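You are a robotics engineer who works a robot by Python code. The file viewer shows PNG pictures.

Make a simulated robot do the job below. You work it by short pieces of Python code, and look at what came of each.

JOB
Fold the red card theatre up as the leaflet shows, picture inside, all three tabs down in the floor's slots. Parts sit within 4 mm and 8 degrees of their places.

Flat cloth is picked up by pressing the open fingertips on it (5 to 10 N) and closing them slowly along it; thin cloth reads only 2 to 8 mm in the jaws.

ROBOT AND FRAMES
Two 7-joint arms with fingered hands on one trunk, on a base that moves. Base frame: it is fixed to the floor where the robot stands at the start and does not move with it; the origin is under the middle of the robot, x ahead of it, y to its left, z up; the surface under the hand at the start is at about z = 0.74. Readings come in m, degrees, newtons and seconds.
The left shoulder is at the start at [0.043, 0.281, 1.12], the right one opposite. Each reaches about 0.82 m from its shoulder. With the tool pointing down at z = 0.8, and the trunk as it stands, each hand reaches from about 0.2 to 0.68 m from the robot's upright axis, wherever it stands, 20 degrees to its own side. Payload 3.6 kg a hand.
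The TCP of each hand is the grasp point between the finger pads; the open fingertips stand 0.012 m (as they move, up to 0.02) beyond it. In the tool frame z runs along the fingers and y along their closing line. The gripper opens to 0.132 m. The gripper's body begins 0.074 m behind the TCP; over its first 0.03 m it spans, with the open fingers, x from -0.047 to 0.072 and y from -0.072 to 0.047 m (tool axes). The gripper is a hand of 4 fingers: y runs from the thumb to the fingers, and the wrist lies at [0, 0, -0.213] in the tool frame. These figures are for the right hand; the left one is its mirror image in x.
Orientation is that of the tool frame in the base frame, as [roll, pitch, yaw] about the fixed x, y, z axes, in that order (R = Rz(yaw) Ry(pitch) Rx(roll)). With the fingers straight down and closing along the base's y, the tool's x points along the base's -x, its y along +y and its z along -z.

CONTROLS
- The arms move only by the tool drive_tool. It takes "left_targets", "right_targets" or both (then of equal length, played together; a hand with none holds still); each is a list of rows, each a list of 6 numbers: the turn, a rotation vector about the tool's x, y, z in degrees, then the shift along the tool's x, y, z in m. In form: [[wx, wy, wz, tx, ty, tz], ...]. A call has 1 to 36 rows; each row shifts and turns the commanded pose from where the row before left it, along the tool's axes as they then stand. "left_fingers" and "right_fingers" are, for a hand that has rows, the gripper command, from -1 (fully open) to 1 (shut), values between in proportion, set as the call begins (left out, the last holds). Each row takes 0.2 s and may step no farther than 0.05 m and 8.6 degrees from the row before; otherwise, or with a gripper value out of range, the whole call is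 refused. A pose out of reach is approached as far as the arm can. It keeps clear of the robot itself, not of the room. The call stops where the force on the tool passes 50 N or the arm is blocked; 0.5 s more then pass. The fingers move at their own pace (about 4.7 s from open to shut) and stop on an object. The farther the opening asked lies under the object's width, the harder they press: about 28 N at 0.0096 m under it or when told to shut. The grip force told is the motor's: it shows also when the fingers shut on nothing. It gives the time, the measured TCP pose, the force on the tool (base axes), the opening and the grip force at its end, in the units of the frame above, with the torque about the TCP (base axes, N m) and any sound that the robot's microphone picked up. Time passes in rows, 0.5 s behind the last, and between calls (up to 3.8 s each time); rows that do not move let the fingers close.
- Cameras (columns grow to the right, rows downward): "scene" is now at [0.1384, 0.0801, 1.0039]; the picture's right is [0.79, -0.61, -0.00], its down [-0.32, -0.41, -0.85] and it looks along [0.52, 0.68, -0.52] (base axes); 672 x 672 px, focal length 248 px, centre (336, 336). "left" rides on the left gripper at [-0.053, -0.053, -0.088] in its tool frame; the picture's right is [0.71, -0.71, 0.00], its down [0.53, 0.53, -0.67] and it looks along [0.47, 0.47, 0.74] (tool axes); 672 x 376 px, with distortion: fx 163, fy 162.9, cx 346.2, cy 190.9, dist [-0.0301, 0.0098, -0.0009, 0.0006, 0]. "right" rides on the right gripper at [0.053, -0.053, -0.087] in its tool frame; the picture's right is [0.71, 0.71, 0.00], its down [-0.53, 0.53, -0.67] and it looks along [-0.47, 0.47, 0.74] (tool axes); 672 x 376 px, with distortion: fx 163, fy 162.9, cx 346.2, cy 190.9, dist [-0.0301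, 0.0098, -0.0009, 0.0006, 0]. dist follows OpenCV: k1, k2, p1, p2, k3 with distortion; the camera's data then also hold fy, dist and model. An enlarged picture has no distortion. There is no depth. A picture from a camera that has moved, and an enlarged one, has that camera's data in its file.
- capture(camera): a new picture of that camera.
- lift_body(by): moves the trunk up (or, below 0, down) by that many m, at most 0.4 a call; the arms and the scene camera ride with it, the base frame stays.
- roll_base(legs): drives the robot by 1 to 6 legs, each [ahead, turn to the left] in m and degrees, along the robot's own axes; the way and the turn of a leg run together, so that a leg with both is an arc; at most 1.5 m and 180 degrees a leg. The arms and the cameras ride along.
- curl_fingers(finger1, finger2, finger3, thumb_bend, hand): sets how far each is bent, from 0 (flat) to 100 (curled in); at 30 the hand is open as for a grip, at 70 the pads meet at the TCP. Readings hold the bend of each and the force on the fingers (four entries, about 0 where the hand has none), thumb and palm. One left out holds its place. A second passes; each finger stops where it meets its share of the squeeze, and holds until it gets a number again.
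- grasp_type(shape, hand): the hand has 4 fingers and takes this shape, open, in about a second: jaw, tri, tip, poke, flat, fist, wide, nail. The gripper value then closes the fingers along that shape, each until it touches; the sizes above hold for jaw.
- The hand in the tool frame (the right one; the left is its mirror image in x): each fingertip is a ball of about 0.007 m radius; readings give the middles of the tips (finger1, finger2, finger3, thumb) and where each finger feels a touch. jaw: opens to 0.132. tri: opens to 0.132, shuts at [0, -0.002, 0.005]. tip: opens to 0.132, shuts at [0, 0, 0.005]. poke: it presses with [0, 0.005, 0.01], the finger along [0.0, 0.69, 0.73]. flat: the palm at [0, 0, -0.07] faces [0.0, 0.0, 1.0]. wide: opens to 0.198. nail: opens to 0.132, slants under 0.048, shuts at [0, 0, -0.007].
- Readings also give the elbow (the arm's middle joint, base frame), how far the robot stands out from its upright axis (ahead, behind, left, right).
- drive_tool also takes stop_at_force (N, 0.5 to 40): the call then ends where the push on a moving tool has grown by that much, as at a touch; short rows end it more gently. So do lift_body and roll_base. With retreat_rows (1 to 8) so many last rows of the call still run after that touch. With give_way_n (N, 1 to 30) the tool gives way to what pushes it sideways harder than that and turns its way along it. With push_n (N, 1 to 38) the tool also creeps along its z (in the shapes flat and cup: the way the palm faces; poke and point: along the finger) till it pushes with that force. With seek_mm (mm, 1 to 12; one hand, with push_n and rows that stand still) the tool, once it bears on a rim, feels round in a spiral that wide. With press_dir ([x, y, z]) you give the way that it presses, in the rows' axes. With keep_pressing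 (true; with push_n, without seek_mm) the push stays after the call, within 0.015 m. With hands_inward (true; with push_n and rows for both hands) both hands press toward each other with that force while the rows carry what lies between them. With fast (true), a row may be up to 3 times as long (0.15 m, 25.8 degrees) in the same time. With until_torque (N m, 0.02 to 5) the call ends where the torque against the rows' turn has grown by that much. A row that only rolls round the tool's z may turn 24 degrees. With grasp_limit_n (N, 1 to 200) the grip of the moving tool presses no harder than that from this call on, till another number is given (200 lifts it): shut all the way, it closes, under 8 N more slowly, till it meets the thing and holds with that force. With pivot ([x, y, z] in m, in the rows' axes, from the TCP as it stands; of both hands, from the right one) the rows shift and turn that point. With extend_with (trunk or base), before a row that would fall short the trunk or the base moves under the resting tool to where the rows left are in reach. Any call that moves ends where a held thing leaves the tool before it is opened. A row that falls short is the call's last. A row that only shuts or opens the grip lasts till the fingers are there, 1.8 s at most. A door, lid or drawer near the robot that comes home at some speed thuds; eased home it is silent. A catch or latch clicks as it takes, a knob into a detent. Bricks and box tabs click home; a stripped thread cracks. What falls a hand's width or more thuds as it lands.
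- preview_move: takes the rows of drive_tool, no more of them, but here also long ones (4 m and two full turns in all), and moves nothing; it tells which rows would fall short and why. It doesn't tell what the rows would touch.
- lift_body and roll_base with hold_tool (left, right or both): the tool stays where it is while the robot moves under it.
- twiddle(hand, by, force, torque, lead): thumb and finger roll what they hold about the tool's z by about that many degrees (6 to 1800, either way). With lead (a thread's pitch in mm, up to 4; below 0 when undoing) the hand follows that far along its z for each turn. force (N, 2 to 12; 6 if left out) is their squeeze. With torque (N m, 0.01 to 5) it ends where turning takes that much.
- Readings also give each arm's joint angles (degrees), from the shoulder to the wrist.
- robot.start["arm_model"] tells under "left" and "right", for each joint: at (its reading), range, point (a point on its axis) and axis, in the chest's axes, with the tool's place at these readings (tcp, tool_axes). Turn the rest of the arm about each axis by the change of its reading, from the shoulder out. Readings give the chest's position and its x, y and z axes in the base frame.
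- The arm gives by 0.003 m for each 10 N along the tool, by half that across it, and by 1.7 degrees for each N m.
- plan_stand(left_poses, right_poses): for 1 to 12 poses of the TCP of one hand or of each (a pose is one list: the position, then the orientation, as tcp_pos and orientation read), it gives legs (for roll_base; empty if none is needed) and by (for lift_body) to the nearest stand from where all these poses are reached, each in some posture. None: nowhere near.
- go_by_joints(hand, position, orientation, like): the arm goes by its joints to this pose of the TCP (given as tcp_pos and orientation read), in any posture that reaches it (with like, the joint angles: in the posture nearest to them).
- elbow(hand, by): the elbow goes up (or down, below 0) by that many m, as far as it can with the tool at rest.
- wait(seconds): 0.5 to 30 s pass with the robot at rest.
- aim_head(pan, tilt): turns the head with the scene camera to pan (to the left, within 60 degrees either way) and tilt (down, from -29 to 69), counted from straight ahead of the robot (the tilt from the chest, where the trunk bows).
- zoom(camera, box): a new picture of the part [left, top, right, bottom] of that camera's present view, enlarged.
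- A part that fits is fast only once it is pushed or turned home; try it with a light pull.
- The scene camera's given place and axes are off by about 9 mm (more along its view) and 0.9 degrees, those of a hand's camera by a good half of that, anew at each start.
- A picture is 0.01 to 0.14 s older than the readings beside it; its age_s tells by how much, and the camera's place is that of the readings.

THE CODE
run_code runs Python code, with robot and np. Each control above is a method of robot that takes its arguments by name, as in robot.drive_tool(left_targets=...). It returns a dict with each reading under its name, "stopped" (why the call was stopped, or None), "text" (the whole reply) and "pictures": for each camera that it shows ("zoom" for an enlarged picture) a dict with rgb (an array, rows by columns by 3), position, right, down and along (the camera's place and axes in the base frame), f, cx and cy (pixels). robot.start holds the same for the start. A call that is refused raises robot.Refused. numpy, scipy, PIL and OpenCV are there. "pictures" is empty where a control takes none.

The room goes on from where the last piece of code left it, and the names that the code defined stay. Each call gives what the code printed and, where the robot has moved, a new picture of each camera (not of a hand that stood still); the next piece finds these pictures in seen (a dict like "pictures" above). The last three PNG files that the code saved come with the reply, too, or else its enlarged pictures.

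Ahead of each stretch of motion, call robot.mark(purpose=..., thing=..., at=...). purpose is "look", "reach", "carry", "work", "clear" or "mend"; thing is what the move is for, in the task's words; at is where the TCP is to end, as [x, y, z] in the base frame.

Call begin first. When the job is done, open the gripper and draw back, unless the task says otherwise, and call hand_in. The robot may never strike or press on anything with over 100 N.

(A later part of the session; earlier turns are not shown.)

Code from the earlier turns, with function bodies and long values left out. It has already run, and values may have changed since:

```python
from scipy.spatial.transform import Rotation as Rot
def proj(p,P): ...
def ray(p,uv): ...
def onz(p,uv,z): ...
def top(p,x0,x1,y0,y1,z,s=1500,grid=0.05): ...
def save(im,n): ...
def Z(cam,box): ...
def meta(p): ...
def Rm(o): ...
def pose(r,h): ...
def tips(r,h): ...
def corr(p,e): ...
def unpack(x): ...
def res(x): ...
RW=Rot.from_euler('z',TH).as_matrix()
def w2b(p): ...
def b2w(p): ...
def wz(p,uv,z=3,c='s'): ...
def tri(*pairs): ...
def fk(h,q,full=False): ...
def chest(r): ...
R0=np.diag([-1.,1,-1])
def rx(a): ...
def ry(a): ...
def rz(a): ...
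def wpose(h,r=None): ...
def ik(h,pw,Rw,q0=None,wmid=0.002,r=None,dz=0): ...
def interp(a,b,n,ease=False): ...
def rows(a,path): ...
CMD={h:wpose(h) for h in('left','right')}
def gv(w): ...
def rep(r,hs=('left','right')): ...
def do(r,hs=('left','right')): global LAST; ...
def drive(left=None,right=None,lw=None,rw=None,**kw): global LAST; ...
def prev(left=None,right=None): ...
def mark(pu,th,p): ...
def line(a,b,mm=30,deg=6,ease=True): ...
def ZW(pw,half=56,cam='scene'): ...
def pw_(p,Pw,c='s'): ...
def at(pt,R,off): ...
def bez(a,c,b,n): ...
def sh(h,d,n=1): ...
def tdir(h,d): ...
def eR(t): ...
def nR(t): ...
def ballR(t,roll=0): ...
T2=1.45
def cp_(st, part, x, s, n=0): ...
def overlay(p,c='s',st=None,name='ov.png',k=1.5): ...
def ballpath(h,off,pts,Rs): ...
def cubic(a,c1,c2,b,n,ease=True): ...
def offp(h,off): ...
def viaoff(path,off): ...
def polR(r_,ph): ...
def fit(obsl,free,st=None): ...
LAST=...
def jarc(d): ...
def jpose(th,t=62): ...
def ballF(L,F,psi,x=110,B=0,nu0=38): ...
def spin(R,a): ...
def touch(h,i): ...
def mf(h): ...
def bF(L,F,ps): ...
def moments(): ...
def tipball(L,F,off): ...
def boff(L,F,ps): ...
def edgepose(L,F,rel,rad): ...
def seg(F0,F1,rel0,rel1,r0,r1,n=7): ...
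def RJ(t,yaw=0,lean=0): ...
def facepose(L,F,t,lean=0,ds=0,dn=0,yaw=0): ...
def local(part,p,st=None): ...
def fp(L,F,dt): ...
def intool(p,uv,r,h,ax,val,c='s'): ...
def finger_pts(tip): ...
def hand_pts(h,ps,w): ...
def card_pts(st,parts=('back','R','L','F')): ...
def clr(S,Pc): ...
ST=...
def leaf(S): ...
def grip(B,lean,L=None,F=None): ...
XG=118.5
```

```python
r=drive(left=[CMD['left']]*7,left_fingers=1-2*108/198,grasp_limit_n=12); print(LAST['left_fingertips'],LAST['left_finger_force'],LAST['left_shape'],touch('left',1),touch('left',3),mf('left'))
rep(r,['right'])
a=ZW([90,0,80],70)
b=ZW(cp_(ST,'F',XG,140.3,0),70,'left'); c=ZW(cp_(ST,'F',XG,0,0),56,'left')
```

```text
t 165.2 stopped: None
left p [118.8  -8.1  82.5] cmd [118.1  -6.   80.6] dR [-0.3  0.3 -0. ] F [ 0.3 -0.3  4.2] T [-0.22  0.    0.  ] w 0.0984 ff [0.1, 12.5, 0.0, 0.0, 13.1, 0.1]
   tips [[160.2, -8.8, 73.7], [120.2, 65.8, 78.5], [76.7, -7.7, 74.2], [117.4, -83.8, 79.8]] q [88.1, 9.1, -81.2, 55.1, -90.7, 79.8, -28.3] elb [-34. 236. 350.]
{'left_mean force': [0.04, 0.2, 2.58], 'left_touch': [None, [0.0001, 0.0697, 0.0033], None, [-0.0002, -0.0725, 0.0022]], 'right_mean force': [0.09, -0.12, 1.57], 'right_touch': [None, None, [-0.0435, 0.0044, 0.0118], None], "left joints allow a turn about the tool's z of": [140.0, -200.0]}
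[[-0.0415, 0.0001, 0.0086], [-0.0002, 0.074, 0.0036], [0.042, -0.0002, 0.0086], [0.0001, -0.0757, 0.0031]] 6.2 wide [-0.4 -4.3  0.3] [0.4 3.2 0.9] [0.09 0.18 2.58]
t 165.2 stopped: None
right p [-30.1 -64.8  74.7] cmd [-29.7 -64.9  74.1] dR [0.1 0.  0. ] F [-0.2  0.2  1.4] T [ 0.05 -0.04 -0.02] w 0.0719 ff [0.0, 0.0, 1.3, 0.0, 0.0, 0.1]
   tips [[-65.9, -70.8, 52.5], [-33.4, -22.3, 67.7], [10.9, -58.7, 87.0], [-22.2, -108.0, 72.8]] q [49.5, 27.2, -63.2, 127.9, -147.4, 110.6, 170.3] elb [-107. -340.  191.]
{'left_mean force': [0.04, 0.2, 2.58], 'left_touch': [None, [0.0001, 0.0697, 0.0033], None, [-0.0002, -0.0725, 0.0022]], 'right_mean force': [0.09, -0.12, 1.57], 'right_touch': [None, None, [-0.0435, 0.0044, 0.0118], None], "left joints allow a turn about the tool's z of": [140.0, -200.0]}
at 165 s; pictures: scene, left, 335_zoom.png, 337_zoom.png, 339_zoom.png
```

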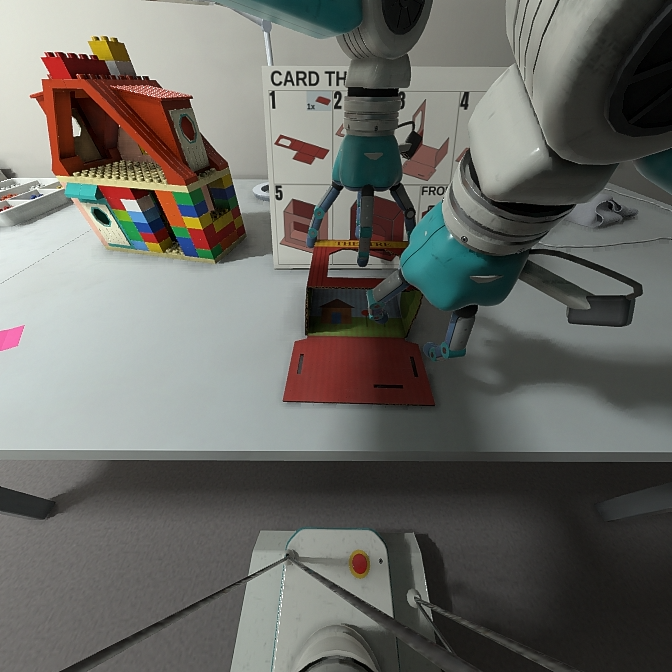

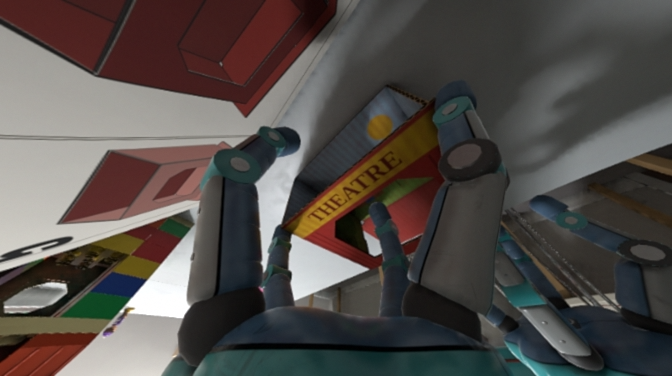

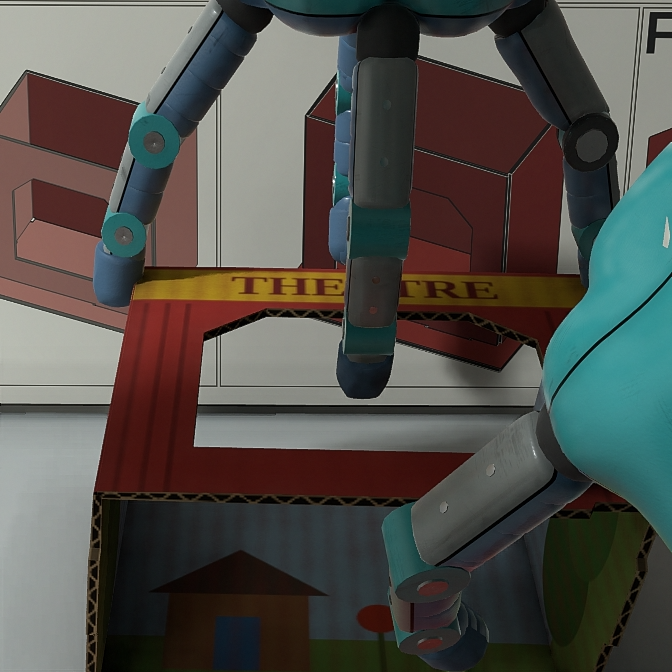

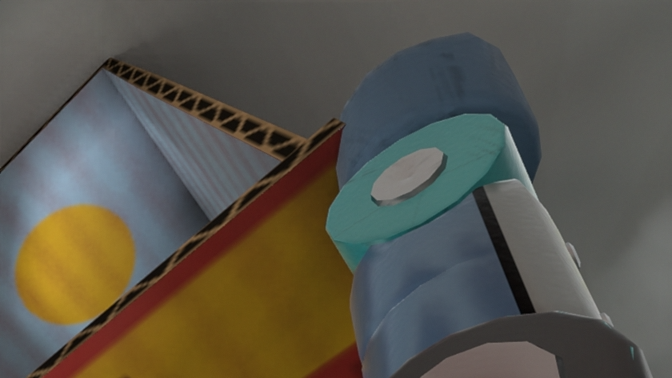

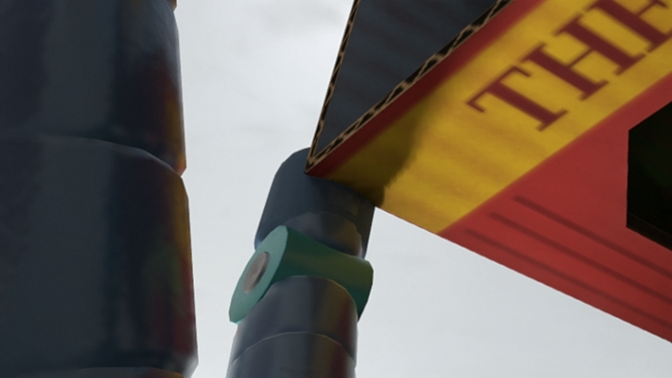

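```python
F2R=np.array([0,73,5.]); RRc=rx(-3)@rz(8)@R0
hp=cp_(ST,'floor',-93.5,-76.5,T2+7); print(hp)
tg=at(hp+[0,0,9],RRc,F2R)
s_=(CMD['right'][0]+[-3,0,14],CMD['right'][1])
path=[(CMD['right'][0]+[0,0,5],CMD['right'][1]),s_]+cubic(s_,s_[0]+[-35,-25,15],tg[0]+[0,0,50],tg,12)
Pc=card_pts(ST); SL=hand_pts('left',wpose('left'),136)
print([(round(clr(hand_pts('right',p,min(132,72+6*max(0,i-1))),Pc)),round(clr(hand_pts('right',p,132),SL))) for i,p in enumerate(path)])
t=robot.preview_move(right_targets=rows(CMD['right'],path))['text']; print(t)
if t.startswith('every row'):
    mark('reach','floor of the card theatre',tg[0])
    drive(right=path[:2]); rep(LAST,['left'])
    if LAST['left_finger forces'][1]>3:
        drive(right=path[2:],rw=132); rep(LAST,['left'])
    a=ZW([30,0,40],90); d_=ZW(hp,70,'right')
```

```text
[-93.8657 -73.3535   9.9   ]
[(3, 33), (12, 35), (14, 40), (15, 48), (15, 57), (15, 68), (18, 80), (25, 93), (34, 104), (41, 114), (46, 119), (51, 118), (53, 121), (55, 122)]
every row is in reach
right fingertips at the last pose, as now bent (base frame): [[0.349, 0.305, 0.764], [0.37, 0.362, 0.762], [0.427, 0.341, 0.763], [0.405, 0.284, 0.766]]
t 166.1 stopped: None
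right p [-32.4 -64.9  88.7] cmd [-32.7 -64.9  88.1] dR [0.1 0.1 0.2] F [-0.   1.  -0.1] T [ 0.01 -0.02  0.  ] w 0.0718 ff [0.0, 0.1, 0.0, 0.0, 0.1, 0.0]
   tips [[-68.2, -71.0, 66.6], [-35.9, -22.4, 81.6], [7.9, -59.0, 101.8], [-24.4, -108.0, 86.8]] q [50.4, 26.7, -61.6, 129.3, -145.7, 112.9, 170.7] elb [-105. -342.  193.]
{'left_touch': [None, [-0.0002, 0.0699, 0.0031], None, [0.0, -0.0715, 0.0022]], "right joints allow a turn about the tool's z of": [0.0, -360.0]}
t 166.1 stopped: None
left p [118.8  -8.1  82.7] cmd [118.1  -6.   80.6] dR [-0.2  0.3 -0. ] F [0.4 0.8 3.7] T [-0.27 -0.02  0.02] w 0.1003 ff [0.1, 13.2, 0.0, 0.1, 13.5, 0.0]
   tips [[162.5, -8.7, 73.3], [120.2, 65.8, 78.9], [76.7, -7.6, 74.4], [117.4, -83.8, 79.9]] q [88.1, 9.1, -81.2, 55.0, -90.7, 79.8, -28.3] elb [-34. 236. 350.]
{'left_touch': [None, [-0.0002, 0.0699, 0.0031], None, [0.0, -0.0715, 0.0022]], "right joints allow a turn about the tool's z of": [0.0, -360.0]}
t 169.0 stopped: None
right p [ -84.3 -143.7   27.5] cmd [ -83.7 -145.3   27.7] dR [ 0.1 -0.   0.3] F [ 0.6  0.6 -1.1] T [-0.01 -0.01  0.02] w 0.1307 ff [0.0, 0.0, 0.0, 0.1, 0.0, 0.0]
   tips [[-155.8, -155.7, 23.1], [-94.7, -72.4, 18.5], [-12.1, -132.6, 22.0], [-74.2, -216.4, 26.6]] q [42.0, 39.9, -58.1, 127.5, -124.3, 105.8, 164.4] elb [-143. -417.  192.]
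{'left_touch': [None, [0.0004, 0.0697, 0.0026], None, [-0.0006, -0.0717, 0.0023]], "right joints allow a turn about the tool's z of": [10.0, -360.0]}
t 169.0 stopped: None
left p [118.7  -8.3  82.8] cmd [118.1  -6.   80.6] dR [-0.2  0.3 -0.1] F [-0.8  0.3  3.7] T [-0.17 -0.    0.05] w 0.1004 ff [0.0, 12.6, 0.1, 0.0, 13.0, 0.0]
   tips [[162.4, -9.0, 73.4], [120.3, 65.6, 79.0], [76.2, -7.9, 74.7], [117.2, -84.0, 80.0]] q [88.1, 9.1, -81.2, 55.0, -90.7, 79.9, -28.3] elb [-34. 236. 350.]
{'left_touch': [None, [0.0004, 0.0697, 0.0026], None, [-0.0006, -0.0717, 0.0023]], "right joints allow a turn about the tool's z of": [10.0, -360.0]}
at 169 s; pictures: scene, right, 345_zoom.png, 347_zoom.png
```

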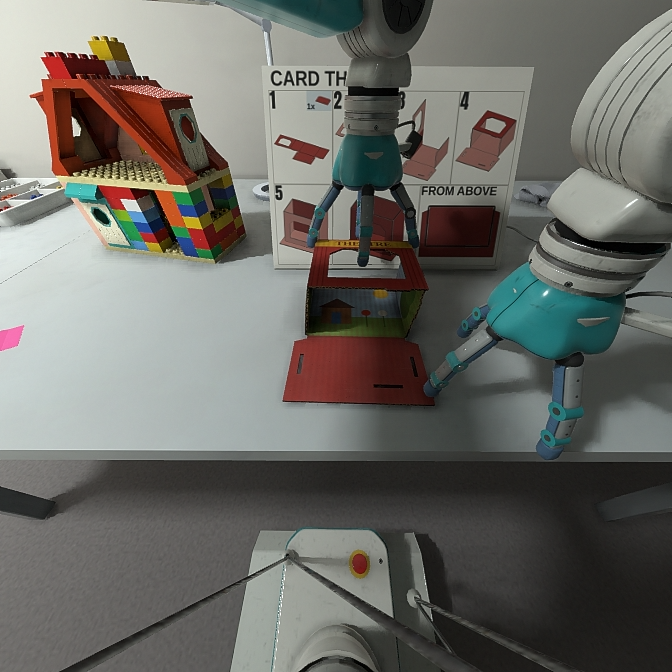

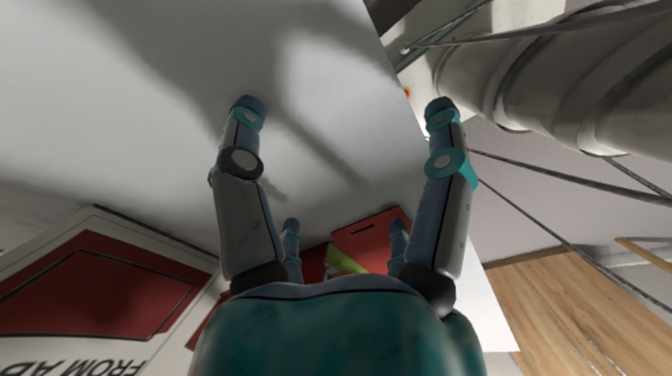

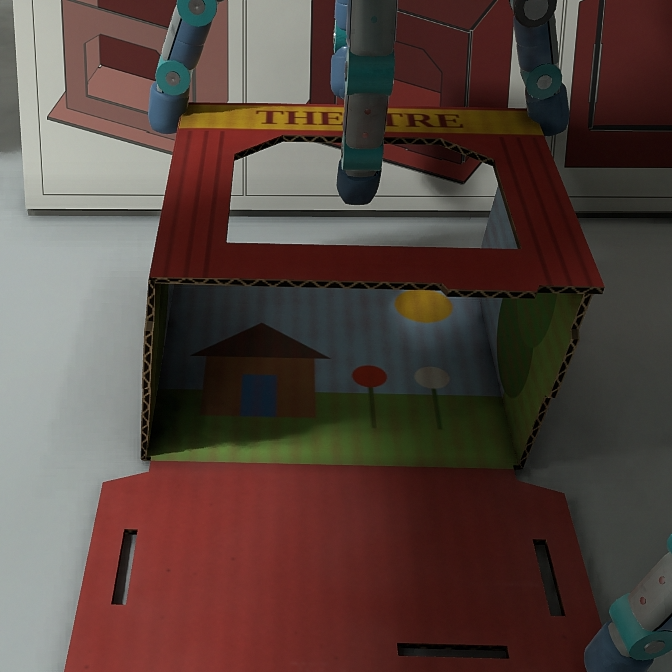

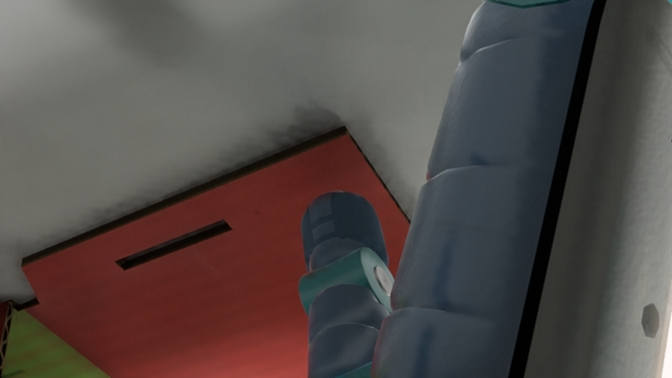

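```python
ST=fit([('s',a,[(('F',22.5,22.2,-T2),(227,243)),(('F',82.5,22.2,-T2),(234,154)),(('F',22.5,118.3,-T2),(520,249)),(('F',2.3,140.3,-T2),(604,287)),(('L',2.3,80.1,-T2),(148,280)),(('floor',-11.8,83.2,T2),(103,482)),(('floor',-11.8,-83.2,T2),(564,493)),(('floor',-65.4,72.4,T2),(111,604)),(('floor',-65.4,-72.5,T2),(565,616)),(('floor',-82,-18.2,T2),(398,656))])],['x','y','yaw','F','L'])
hp=cp_(ST,'floor',-94,-77,T2+7); print(hp)
mark('work','floor of the card theatre',at(hp,RRc,F2R)[0])
tg=at(hp+[0,-0.7,1],RRc,F2R)
r=drive(right=interp(CMD['right'],tg,3))
r=drive(right=[CMD['right']]*5,push_n=13,press_dir=tdir('right',[0,0,-1]),keep_pressing=True)
a=ZW([-70,-50,5],56); d_=ZW(hp,70,'right'); overlay(a,name='o1.png'); save(d_['rgb'],'o2.png')
print(local('floor',b2w(tips(r,'right'))[1]))
```

```text
{'x': 1.87, 'y': 1.4, 'yaw': -1.33, 'R': 88.8, 'L': 96.63, 'F': 83.65, 'B': 0, 'z': 0, 'roll': 0, 'pitch': 0} res [-0.8 -0.4  0.6  0.2  1.3  0.3 -0.3 -0.  -0.6 -0.1  0.   0.3 -0.3 -0.1  1.3  0.3 -0.9 -0.2 -0.1  0. ]
[-93.8891 -73.4033   9.9   ]
t 170.1 stopped: None
right p [ -84.8 -144.4   19.8] cmd [ -83.7 -146.    19.7] dR [ 0.1 -0.   0.3] F [0.3 0.7 0.4] T [ 0.04 -0.   -0.01] w 0.1307 ff [0.0, 0.0, 0.0, 0.0, 0.0, 0.0]
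   tips [[-156.2, -156.4, 15.4], [-95.2, -73.1, 10.8], [-12.5, -133.3, 14.3], [-74.6, -217.1, 18.9]] q [41.4, 39.8, -58.8, 126.5, -125.4, 104.8, 163.7] elb [-148. -413.  192.]
{'left_touch': [None, [0.0004, 0.0697, 0.0036], None, [-0.0006, -0.0727, 0.0018]], "right joints allow a turn about the tool's z of": [10.0, -360.0]}
t 171.6 stopped: None
right p [ -83.  -144.5   13.8] cmd [ -83.7 -146.    19.7] dR [ 1.5 -0.1  0.4] F [ 0.6 -4.6 10.7] T [0.78 0.12 0.04] w 0.1308 ff [0.1, 11.0, 0.0, 0.1, 0.1, 0.0]
   tips [[-154.4, -156.5, 9.0], [-93.6, -72.1, 6.3], [-10.8, -133.2, 8.7], [-72.8, -217.1, 11.1]] q [40.3, 40.5, -58.6, 126.3, -126.1, 102.7, 162.5] elb [-153. -417.  190.]
{'left_mean force': [0.64, -0.01, 3.97], 'left_touch': [None, [-0.0004, 0.0694, 0.0043], None, [0.0002, -0.0723, 0.0018]], 'right_mean force': [0.76, -2.99, 8.56], 'right_still pressing with': 13, 'right_touch': [None, [-0.0005, 0.0769, 0.0108], None, None], "right joints allow a turn about the tool's z of": [20.0, -360.0]}
[-93.7 -75.7   4.9]
at 172 s; pictures: scene, right, left, o1.png, o2.png
```

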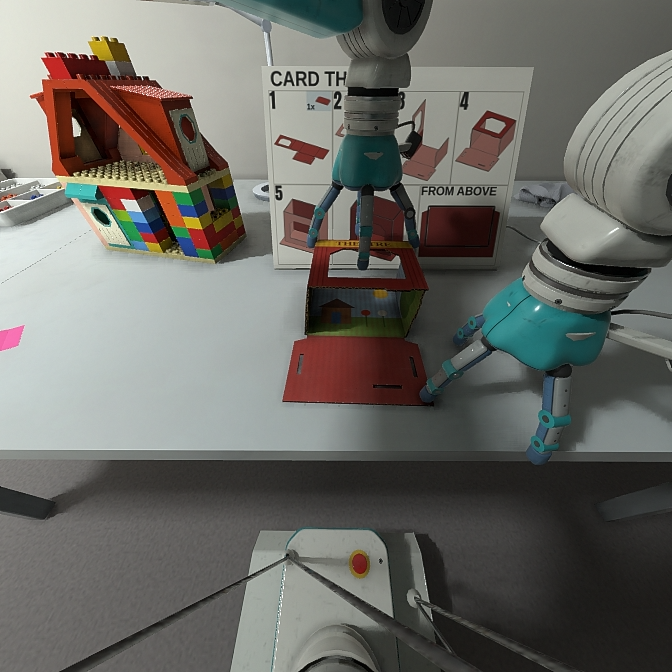

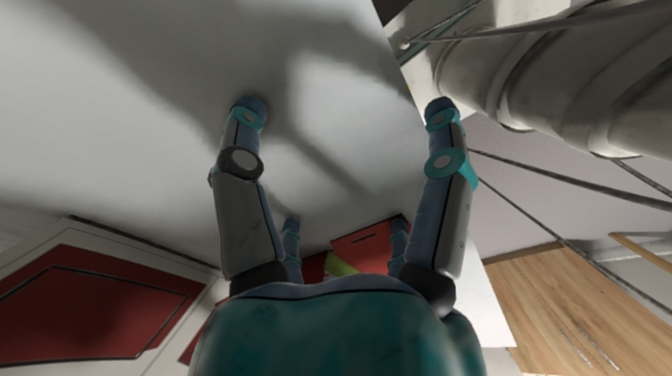

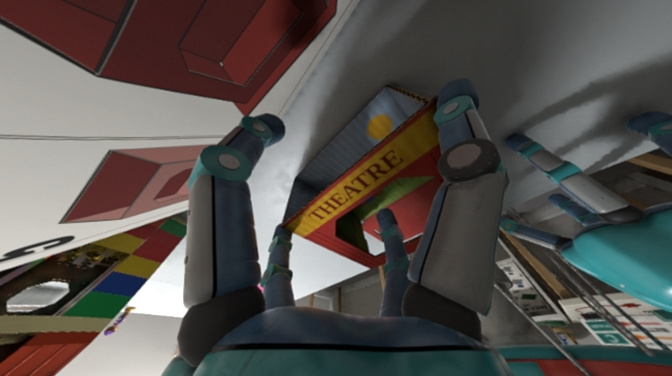

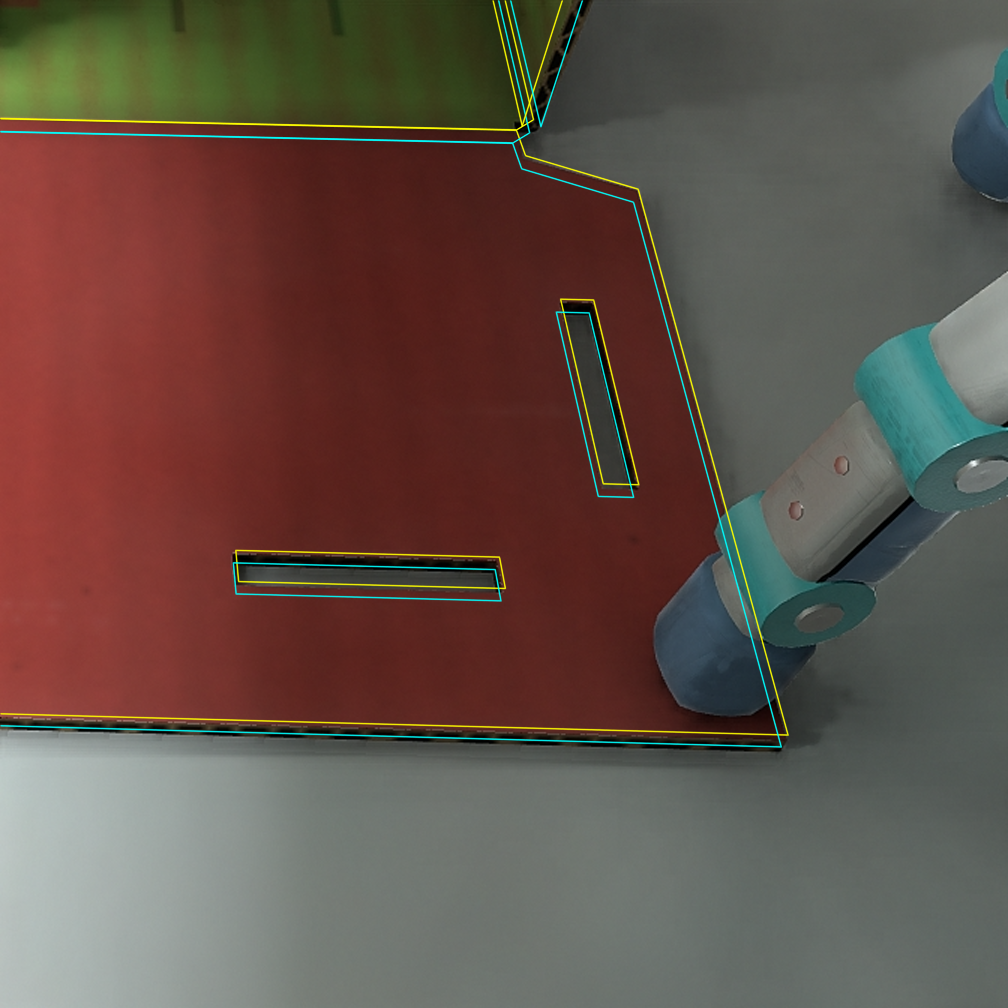

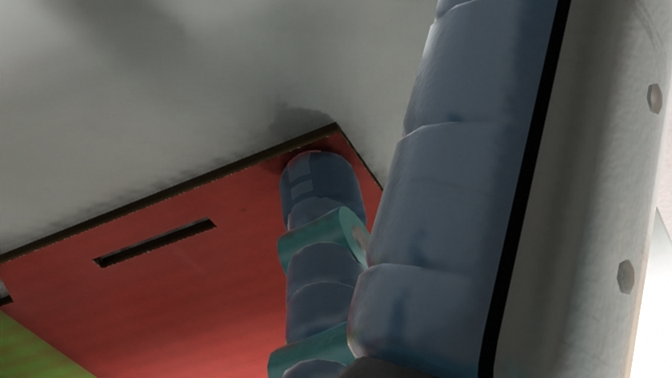

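```python
ST.update(x=1.5,y=1.6)
def frameF(st):
    o=cp_(st,'F',0,0,0); A=np.stack([cp_(st,'F',*v)-o for v in np.eye(3)],1); return o,A
Rh0=Rot.from_rotvec(np.radians([-0.55,0,0.15])).as_matrix()@CMD['left'][1]; ph0=np.array([118.0,-7.8,82.6])
c2=np.array([0,69.6,3.4]); cT=np.array([-0.3,-72.2,2.0]); CM=(c2+cT)/2; CA=(c2-cT)/np.linalg.norm(c2-cT)
o0,A0=frameF(ST); relp=A0.T@(ph0+Rh0@CM-o0); relR=A0.T@Rh0; print(relp)
def raisepose(B,L,al=179.7,lean=None,d=(0,0,0)):
    lean=8*B/90 if lean is None else lean
    o,A=frameF(dict(ST,B=B,L=L,F=al-L))
    return at(o+A@relp+np.array(d),A@relR@Rot.from_rotvec(CA*np.radians(B-lean)).as_matrix(),CM)
pA=[raisepose(B,L,al) for B,L,al in[(0.3,96.4,179.9),(1.5,95.8,179.7),(4,94.8,179.6),(8,93.8,179.6),(13,93,179.6),(18,92.5,179.6),(23,92.2,179.6),(27,92,179.6),(29,92,179.6)]]
pB=[raisepose(B,91) for B in(45,60,75,85,91)]
print(pB[-1][0],Rot.from_matrix(pB[-1][1]@R0.T).as_euler('xyz',degrees=True))
t=robot.preview_move(left_targets=rows(CMD['left'],pA+pB))['text']; print(t)
def st_(): print('L',mf('left'),(np.array(LAST['left_torque'])@RW).round(2),'R',mf('right'),LAST['right_finger forces'])
if t.startswith('every row'):
    mark('work','back and walls of the card theatre',pB[-1][0])
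    drive(left=pA+[pA[-1]]*2); st_()
    a=ZW([10,0,60],100); b=ZW(b2w(tips(LAST,'left'))[3],70,'left'); c=ZW(b2w(tips(LAST,'left'))[1],56,'left')
```

```text
[116.849   68.7809   0.7716]
[-80.6446   4.6384 119.5416] [-0.0401 -8.108  -3.0632]
every row is in reach
left fingertips at the last pose, as now bent (base frame): [[0.398, 0.478, 0.859], [0.334, 0.539, 0.856], [0.303, 0.457, 0.845], [0.367, 0.392, 0.858]]
t 173.2 stopped: stopped in row 7 (left hand): the held thing left the tool; the commanded pose is now the measured one
left p [ 87.   -1.7 114.9] cmd [ 64.7  -0.1 130.5] dR [-0.3  0.8 -0.1] F [0.2 0.4 0.4] T [-0.04 -0.01  0.02] w 0.0983 ff [0.0, 0.0, 0.1, 0.0, 0.2, 0.0]
   tips [[142.9, -3.9, 110.6], [89.0, 54.2, 107.9], [31.1, -0.1, 106.6], [84.8, -61.3, 111.6]] q [89.9, 16.9, -80.3, 73.0, -91.6, 80.1, -18.1] elb [-31. 269. 372.]
{'right_still pressing with': 13, 'right_touch': [None, [-0.0016, 0.0785, 0.0071], None, None], "left joints allow a turn about the tool's z of": [150.0, -190.0], 'stopped in row 7 (left hand)': 'the held thing left the tool; the commanded pose is now the measured one'}
L [0.21 0.36 0.4 ] [-0.04 -0.01  0.02] R [-0.17 -3.08 12.1 ] [0.0, 11.4, 0.0, 0.1, 0.0, 0.0]
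at 173 s; pictures: scene, left, 359_zoom.png, 361_zoom.png, 363_zoom.png
```

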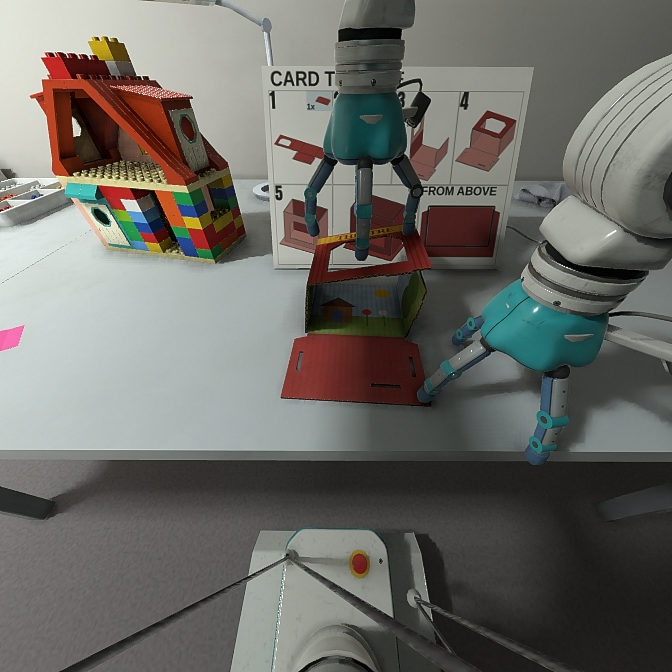

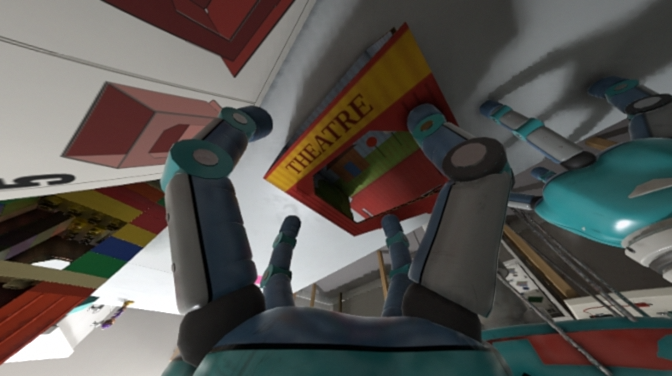

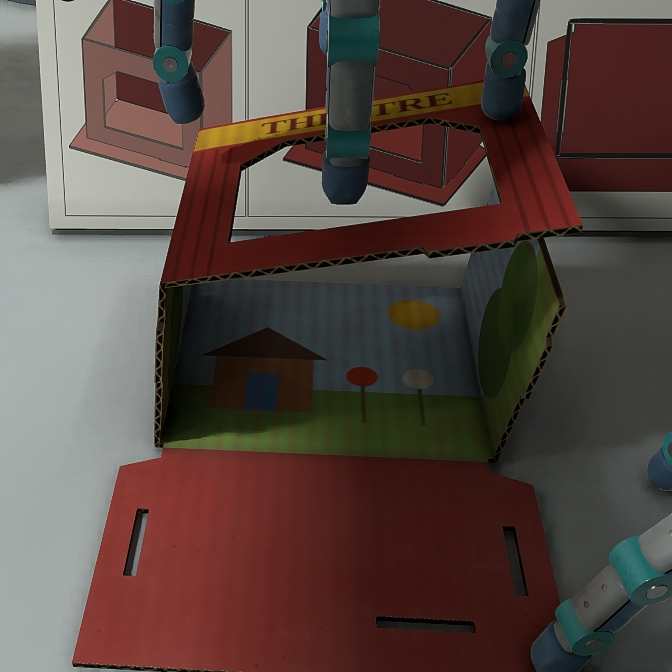

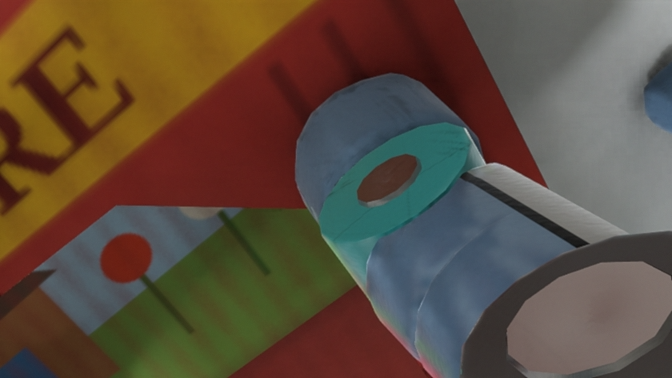

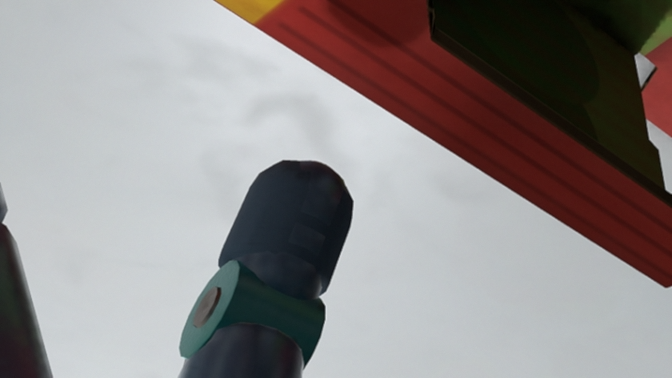

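```python
ST=fit([('s',a,[(('F',22.5,22.2,-T2),(229,242)),(('F',22.5,118.3,-T2),(503,203)),(('F',2.3,140.3,-T2),(581,227)),(('L',2.3,80.1,-T2),(159,285)),(('floor',-11.8,83.2,T2),(120,466)),(('floor',-11.8,-83.2,T2),(533,485)),(('floor',-101.7,83.2,T2),(73,663)),(('floor',-65.4,-72.5,T2),(528,596)),(('floor',-82,-18.2,T2),(375,628)),(('R',2.3,78.3,-T2),(564,307))])],['x','y','yaw','F','L','B','R'],dict(ST,F=77))
print(local('F',b2w(tips(LAST,'left'))[3]),LAST['left_fingertips'])
a=ZW([50,0,60],80); overlay(a,name='o1.png')
```

```text
{'x': 3.47, 'y': 1.45, 'yaw': -3.25, 'R': 85.05, 'L': 96.15, 'F': 72.55, 'B': -0.17, 'z': 0, 'roll': 0, 'pitch': 0} res [-0.5  1.3 -0.8  1.4  1.1 -1.2 -0.2  0.7  0.   0.5  0.1  0.9 -1.1 -1.4 -0.  -0.1  1.1 -0.4  0.2 -1.2]
[ 84.4 123.2  -6.7] [[-0.0558, -0.0003, 0.0061], [-0.0001, 0.0561, 0.0055], [0.0561, 0.0, 0.0066], [0.0005, -0.0596, 0.005]]
at 173 s; pictures: o1.png
```

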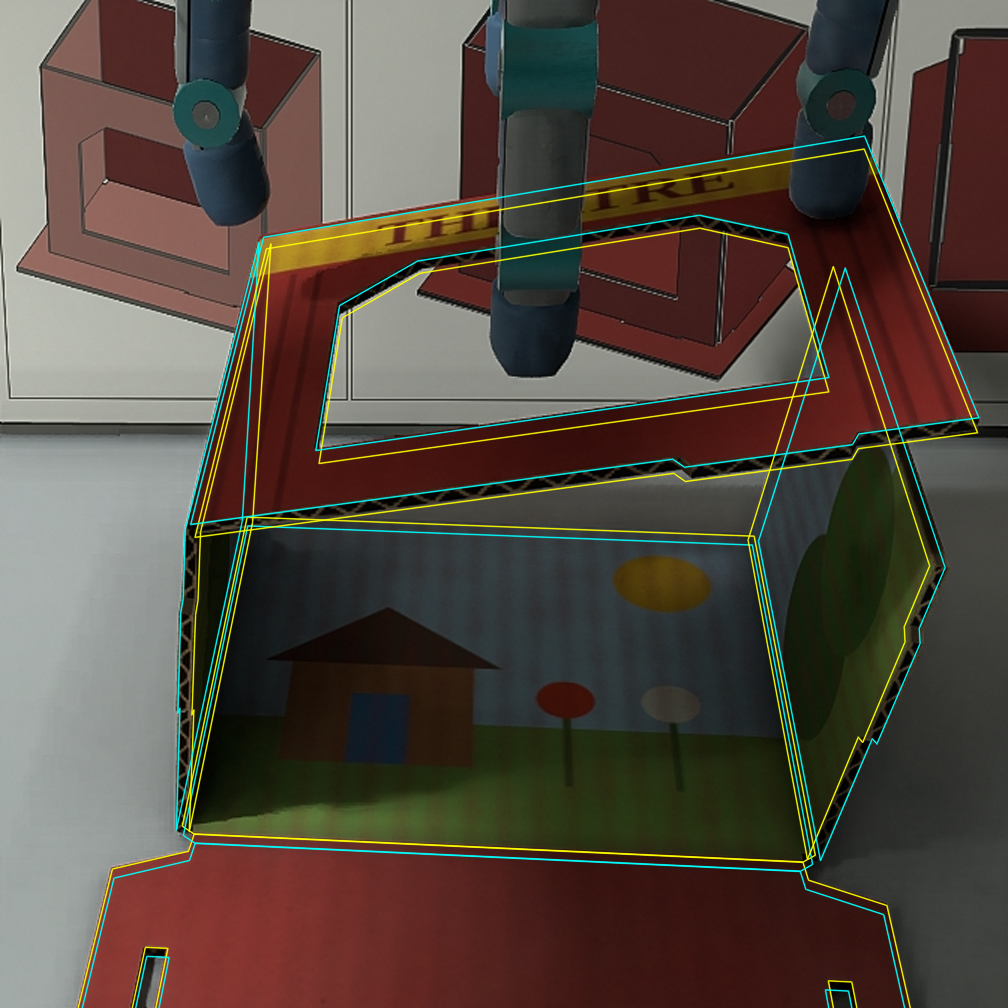

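```python
ST['B']=0
THL=np.array([0.5,-59.6,5.0]); b4,RL4=offp('left',THL); lc=local('F',b4); al4=ST['L']+ST['F']
def fp(L,al,dt): return at(cp_(dict(ST,L=L,F=al-L),'F',lc[0],lc[1]-7*np.radians(al-al4-dt),lc[2]),rx(dt)@RL4,THL)
path=[fp(*v) for v in[(95.8,170.5,0.7),(95.2,173.5,1.7),(94.7,176.3,2.6),(94.3,178,3),(94.3,178.2,3)]]
mark('mend','front panel of the card theatre',path[-1][0])
drive(left=path)
RA=63.5; FA=np.array([RA,0,6.]); FB=np.array([0,-RA,6.])
def RB(yaw=0,roll=29,tilt=84): return rz(ST['yaw']+yaw)@rx(tilt)@R0@rz(-roll)
print('chord',(rz(-ST['yaw'])@RB())@(FB-FA))
a=ZW([50,0,60],80)
```

```text
t 174.8 stopped: None
left p [88.  -1.  99.6] cmd [87.  -2.  98.1] dR [-0.2  0.2 -0. ] F [0.1 1.  0.9] T [0.02 0.01 0.01] w 0.1074 ff [0.0, 0.0, 0.0, 0.0, 0.4, 0.0]
   tips [[147.2, -2.9, 96.1], [89.5, 58.5, 95.8], [26.9, 1.4, 93.3], [86.3, -61.6, 93.8]] q [89.5, 14.3, -82.1, 69.6, -92.2, 80.8, -18.8] elb [-29. 258. 361.]
{'left_touch': [None, None, None, [0.0039, -0.0642, 0.0112]], 'right_still pressing with': 13, 'right_touch': [None, [0.0002, 0.0767, 0.009], None, None], "left joints allow a turn about the tool's z of": [150.0, -190.0]}
chord [ 86.3238  -2.5874 -24.6173]
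at 175 s; pictures: scene, left, 369_zoom.png
```

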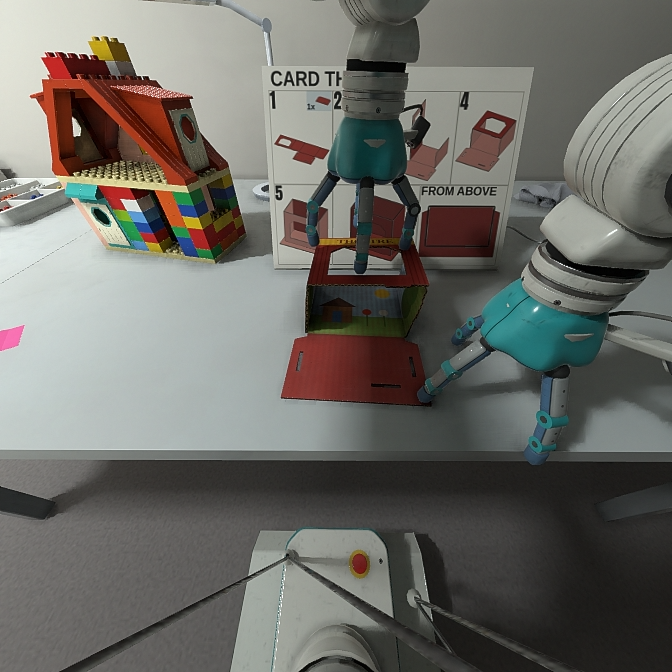

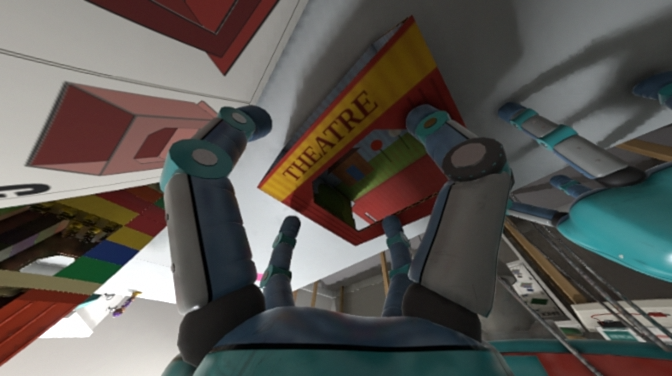

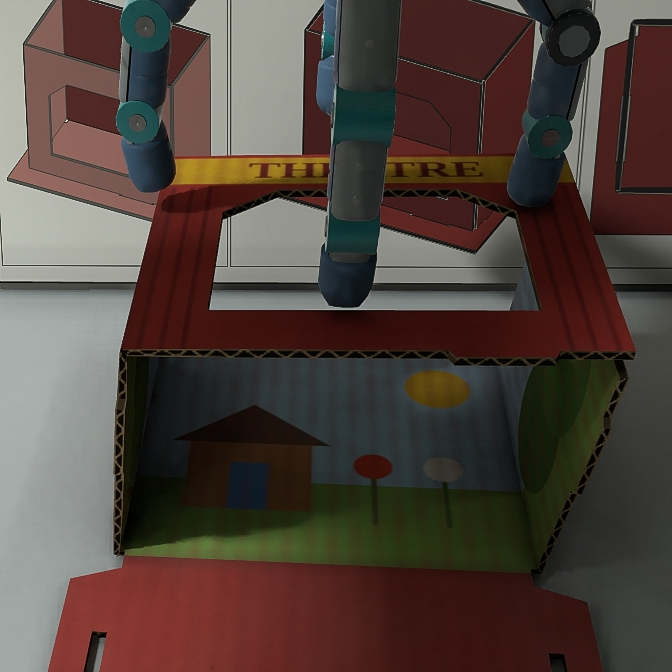

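```python
ST=fit([('s',a,[(('F',22.5,22.2,-T2),(209,310)),(('F',22.5,118.3,-T2),(543,311)),(('F',2.3,140.3,-T2),(635,352)),(('L',2.3,80.1,-T2),(119,352)),(('floor',-11.8,83.2,T2),(70,578)),(('floor',-11.8,-83.2,T2),(587,602)),(('floor',-33.6,72.4,T2),(91,632)),(('floor',-33.6,-67.8,T2),(549,654)),(('R',2.3,78.3,-T2),(630,379))])],['x','y','yaw','F','L','R'],dict(ST,F=83))
Pc=card_pts(ST); SL=hand_pts('left',wpose('left'),106)
XA=49.5; Apt=cp_(ST,'F',XA,128,-T2-7); print(Apt)
for yaw,roll,tilt in((0,29,84),(-20,29,84),(-30,29,84),(-30,29,90),(-35,29,95),(-30,15,90),(-40,15,90),(-30,5,90)):
    p=at(Apt+[0,0,5],RB(yaw,roll,tilt),FA); S=hand_pts('right',p,113)
    print(yaw,roll,tilt,p[0].round(),'card',[round(clr(S[i*21:i*21+21],Pc)) for i in range(4)],'left',[round(clr(S[i*21:i*21+21],SL)) for i in range(4)],'table',round((S[:,2]-S[:,3]).min()),'leaf',round(leaf(S)),ik('right',*p,q0=[33,43,-37,94,-70,60,80]))
```

```text
{'x': 3.54, 'y': 1.48, 'yaw': -3.25, 'R': 84.15, 'L': 96.11, 'F': 81.68, 'B': 0, 'z': 0, 'roll': 0, 'pitch': 0} res [-0.7  0.4 -0.1  0.3  0.8 -0.1 -0.3  1.   0.5  0.5 -0.4  1.   1.4 -1.3 -1.4 -0.8  0.  -0.2]
[ 49.2144 -67.3228  94.4715]
0 29 84 [105. -73. 131.] card [5, 90, 73, 2] left [23, 8, 8, 40] table 38 leaf 69 (array([ 39.,  42., -44.,  81., -39.,  52.,  59.]), np.float64(0.0), np.float64(0.0), array([-156., -428.,  194.]))
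-20 29 84 [ 99. -92. 131.] card [5, 90, 74, 13] left [23, 15, 25, 49] table 38 leaf 76 (array([ 27.,  47., -40., 101., -49.,  25.,  70.]), np.float64(0.0), np.float64(0.0), array([-212., -463.,  180.]))
-30 29 84 [  94. -100.  131.] card [5, 90, 78, 26] left [24, 19, 39, 54] table 38 leaf 83 (array([ 27.,  53., -47., 109., -45.,   6.,  69.]), np.float64(0.0), np.float64(0.0), array([-221., -483.,  196.]))
-30 29 90 [  92. -103.  130.] card [4, 90, 80, 24] left [24, 26, 43, 53] table 27 leaf 82 (array([ 17.,  43., -34., 106., -50.,  16.,  65.]), np.float64(0.0), np.float64(0.0), array([-256., -453.,  146.]))
-35 29 95 [  87. -109.  130.] card [2, 89, 85, 28] left [24, 34, 55, 55] table 19 leaf 85 (array([ 10.,  36., -28., 106., -51.,  17.,  58.]), np.float64(0.0), np.float64(0.0), array([-290., -427.,  115.]))
-30 15 90 [  97. -106.  116.] card [4, 83, 65, 22] left [24, 28, 65, 55] table 21 leaf 78 (array([ 18.,  43., -36., 102., -41.,  17.,  69.]), np.float64(0.0), np.float64(0.0), array([-254., -452.,  146.]))
-40 15 90 [  90. -114.  116.] card [3, 84, 75, 33] left [24, 33, 78, 60] table 21 leaf 86 (array([ 14.,  43., -37., 110., -42.,   3.,  67.]), np.float64(0.0), np.float64(0.0), array([-276., -455.,  140.]))
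-30 5 90 [  99. -107.  105.] card [4, 75, 58, 19] left [24, 30, 82, 57] table 18 leaf 70 (array([ 18.,  43., -38., 100., -34.,  18.,  72.]), np.float64(0.0), np.float64(0.0), array([-251., -451.,  146.]))
at 175 s; pictures: none, as the robot has not moved
```

```python
tg=at(Apt+[0,0,6],RB(-18,29,85),FA)
s_=(CMD['right'][0]+[0,-3,20],CMD['right'][1])
path=[(CMD['right'][0]+[0,-1,9],CMD['right'][1]),s_]+cubic(s_,[-80,-200,140],[80,-215,150],(tg[0]+[-7,-22,6],tg[1]),19)
print([round(float(np.linalg.norm(x[:3])),1) for x in rows(CMD['right'],path)])
print([(round(clr(S,Pc)),round(clr(S,SL)),round((S[:,2]-S[:,3]).min())) for S in [hand_pts('right',p,125) for p in path]])
def aboutB(p,B,st=None):
    st=st or ST; o=cp_(st,'floor',0,0,0); Q=rz(st['yaw'])@ry(-B)@rz(-st['yaw']); return (o+Q@(p[0]-o),Q@p[1])
g0=at(Apt-[0,0,4],RB(0),FA); q=[39,42,-44,81,-39,52,59]
for B in range(0,91,15):
    p=aboutB(g0,B); S=hand_pts('right',p,113); k=ik('right',*p,q0=q); q=k[0]; print(B,p[0].round(),round((S[:,2]-S[:,3]).min()),round(leaf(S)),k)
t=robot.preview_move(right_targets=rows(CMD['right'],path+[tg]))['text']; print(t)
print(robot.preview_move(right_targets=rows(CMD['right'],path+[(aboutB(g0,B)[0]+[0,-45,0],aboutB(g0,B)[1]) for B in(0,15,30,45,60)]+[aboutB(g0,B) for B in(75,90)]))['text'])
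```

```text
[0.0, 0.0, 2.6, 3.5, 4.2, 4.9, 5.5, 6.0, 6.3, 6.6, 6.7, 6.8, 6.7, 6.6, 6.3, 6.0, 5.5, 2.2, 0.0, 0.0, 0.0]
[(53, 103, 9), (53, 101, 20), (58, 109, 28), (63, 120, 36), (69, 121, 43), (73, 119, 50), (73, 116, 57), (73, 113, 63), (76, 110, 68), (83, 108, 71), (91, 107, 74), (100, 105, 75), (96, 99, 76), (84, 93, 76), (72, 88, 73), (59, 81, 62), (46, 73, 51), (34, 63, 46), (25, 53, 45), (16, 45, 44), (11, 39, 43)]
0 [105. -73. 122.] 29 65 (array([ 42.,  44., -50.,  80., -31.,  50.,  54.]), np.float64(0.0), np.float64(0.0), array([-149., -432.,  207.]))
15 [ 70. -71. 145.] 49 100 (array([ 37.,  49., -48.,  94., -34.,  42.,  44.]), np.float64(0.0), np.float64(0.0), array([-173., -459.,  209.]))
30 [ 30. -69. 158.] 64 138 (array([ 31.,  52., -45., 106., -40.,  36.,  35.]), np.float64(0.0), np.float64(0.0), array([-203., -477.,  203.]))
45 [-11. -67. 161.] 72 167 (array([ 22.,  52., -40., 115., -48.,  32.,  25.]), np.float64(0.0), np.float64(0.0), array([-239., -486.,  188.]))
60 [-52. -64. 153.] 75 191 (array([ 13.,  50., -37., 122., -56.,  31.,  13.]), np.float64(0.0), np.float64(0.0), array([-282., -485.,  166.]))
75 [-89. -62. 134.] 65 211 (array([  4.,  48., -36., 125., -58.,  32.,  -7.]), np.float64(0.0), np.float64(0.0), array([-325., -480.,  150.]))
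90 [-120.  -60.  106.] 42 226 (array([ -1.,  47., -39., 124., -53.,  32., -34.]), np.float64(0.0), np.float64(0.0), array([-355., -476.,  144.]))
every row is in reach
right fingertips at the last pose, as now bent (base frame): [[0.485, 0.434, 0.827], [0.513, 0.442, 0.927], [0.612, 0.43, 0.898], [0.583, 0.422, 0.799]]
every row is in reach
right fingertips at the last pose, as now bent (base frame): [[0.363, 0.402, 0.775], [0.263, 0.391, 0.803], [0.292, 0.397, 0.902], [0.391, 0.408, 0.874]]
at 175 s; pictures: scene
```

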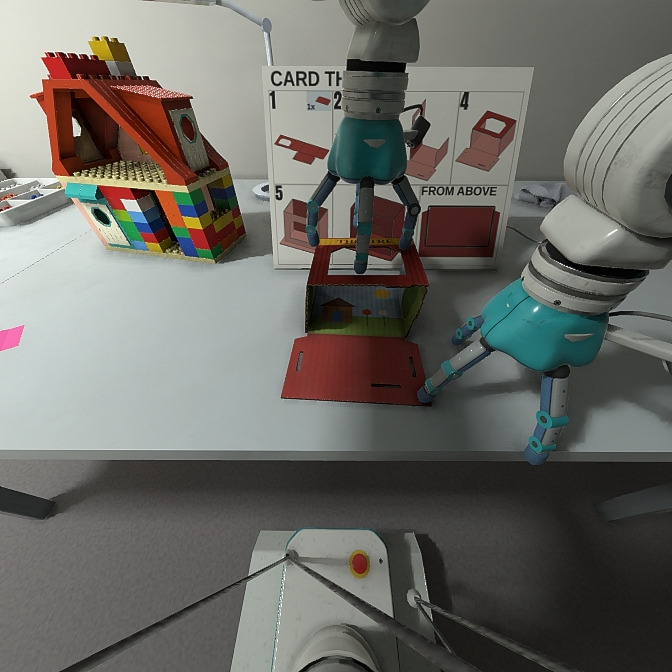

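```python
path=[(p+[0,0,7*min(1,i/6)],R) for i,(p,R) in enumerate(path)]
mark('mend','front panel of the card theatre',tg[0])
drive(right=path[:2])
r=drive(right=path[2:],rw=113); print(r['right_fingertips'],r['left_finger forces'])
CMD['right']=wpose('right')
a=ZW([50,-40,70],90)
```

```text
t 175.7 stopped: None
right p [ -84.4 -147.    29.4] cmd [ -83.  -147.5   35. ] dR [-1.3  0.1 -0.1] F [0.2 0.3 0.5] T [0.01 0.02 0.02] w 0.1306 ff [0.0, 0.0, 0.0, 0.0, 0.1, 0.1]
   tips [[-155.8, -159.0, 25.0], [-94.0, -79.7, 19.0], [-12.2, -135.9, 23.9], [-74.2, -219.7, 28.3]] q [41.8, 40.3, -57.6, 127.8, -124.1, 105.8, 164.1] elb [-146. -416.  194.]
{'left_touch': [None, None, None, [0.0032, -0.0643, 0.0123]], "right joints allow a turn about the tool's z of": [10.0, -360.0]}
t 179.9 stopped: None
right p [  92.2 -112.1  135.8] cmd [  92.8 -112.5  144.7] dR [-0.9  0.2 -0.1] F [-0.3  1.   0. ] T [ 0.01  0.06 -0.01] w 0.1111 ff [0.0, 0.1, 0.0, 0.0, 0.0, 0.0]
   tips [[41.5, -90.5, 105.5], [67.1, -90.7, 189.9], [146.6, -124.8, 165.9], [120.5, -123.9, 80.4]] q [17.1, 33.6, -17.5, 100.7, -73.6, 46.1, 84.1] elb [-250. -418.  120.]
{'left_touch': [None, None, None, [0.0033, -0.0638, 0.0119]], "right joints allow a turn about the tool's z of": [190.0, -260.0]}
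[[0.0627, 0.0006, 0.0048], [0.0004, 0.0631, 0.0052], [-0.0633, -0.0001, 0.0049], [0.0001, -0.0632, 0.0051]] [0.0, 0.0, 0.0, 0.1, 0.4, 0.0]
at 180 s; pictures: scene, right, 377_zoom.png
```

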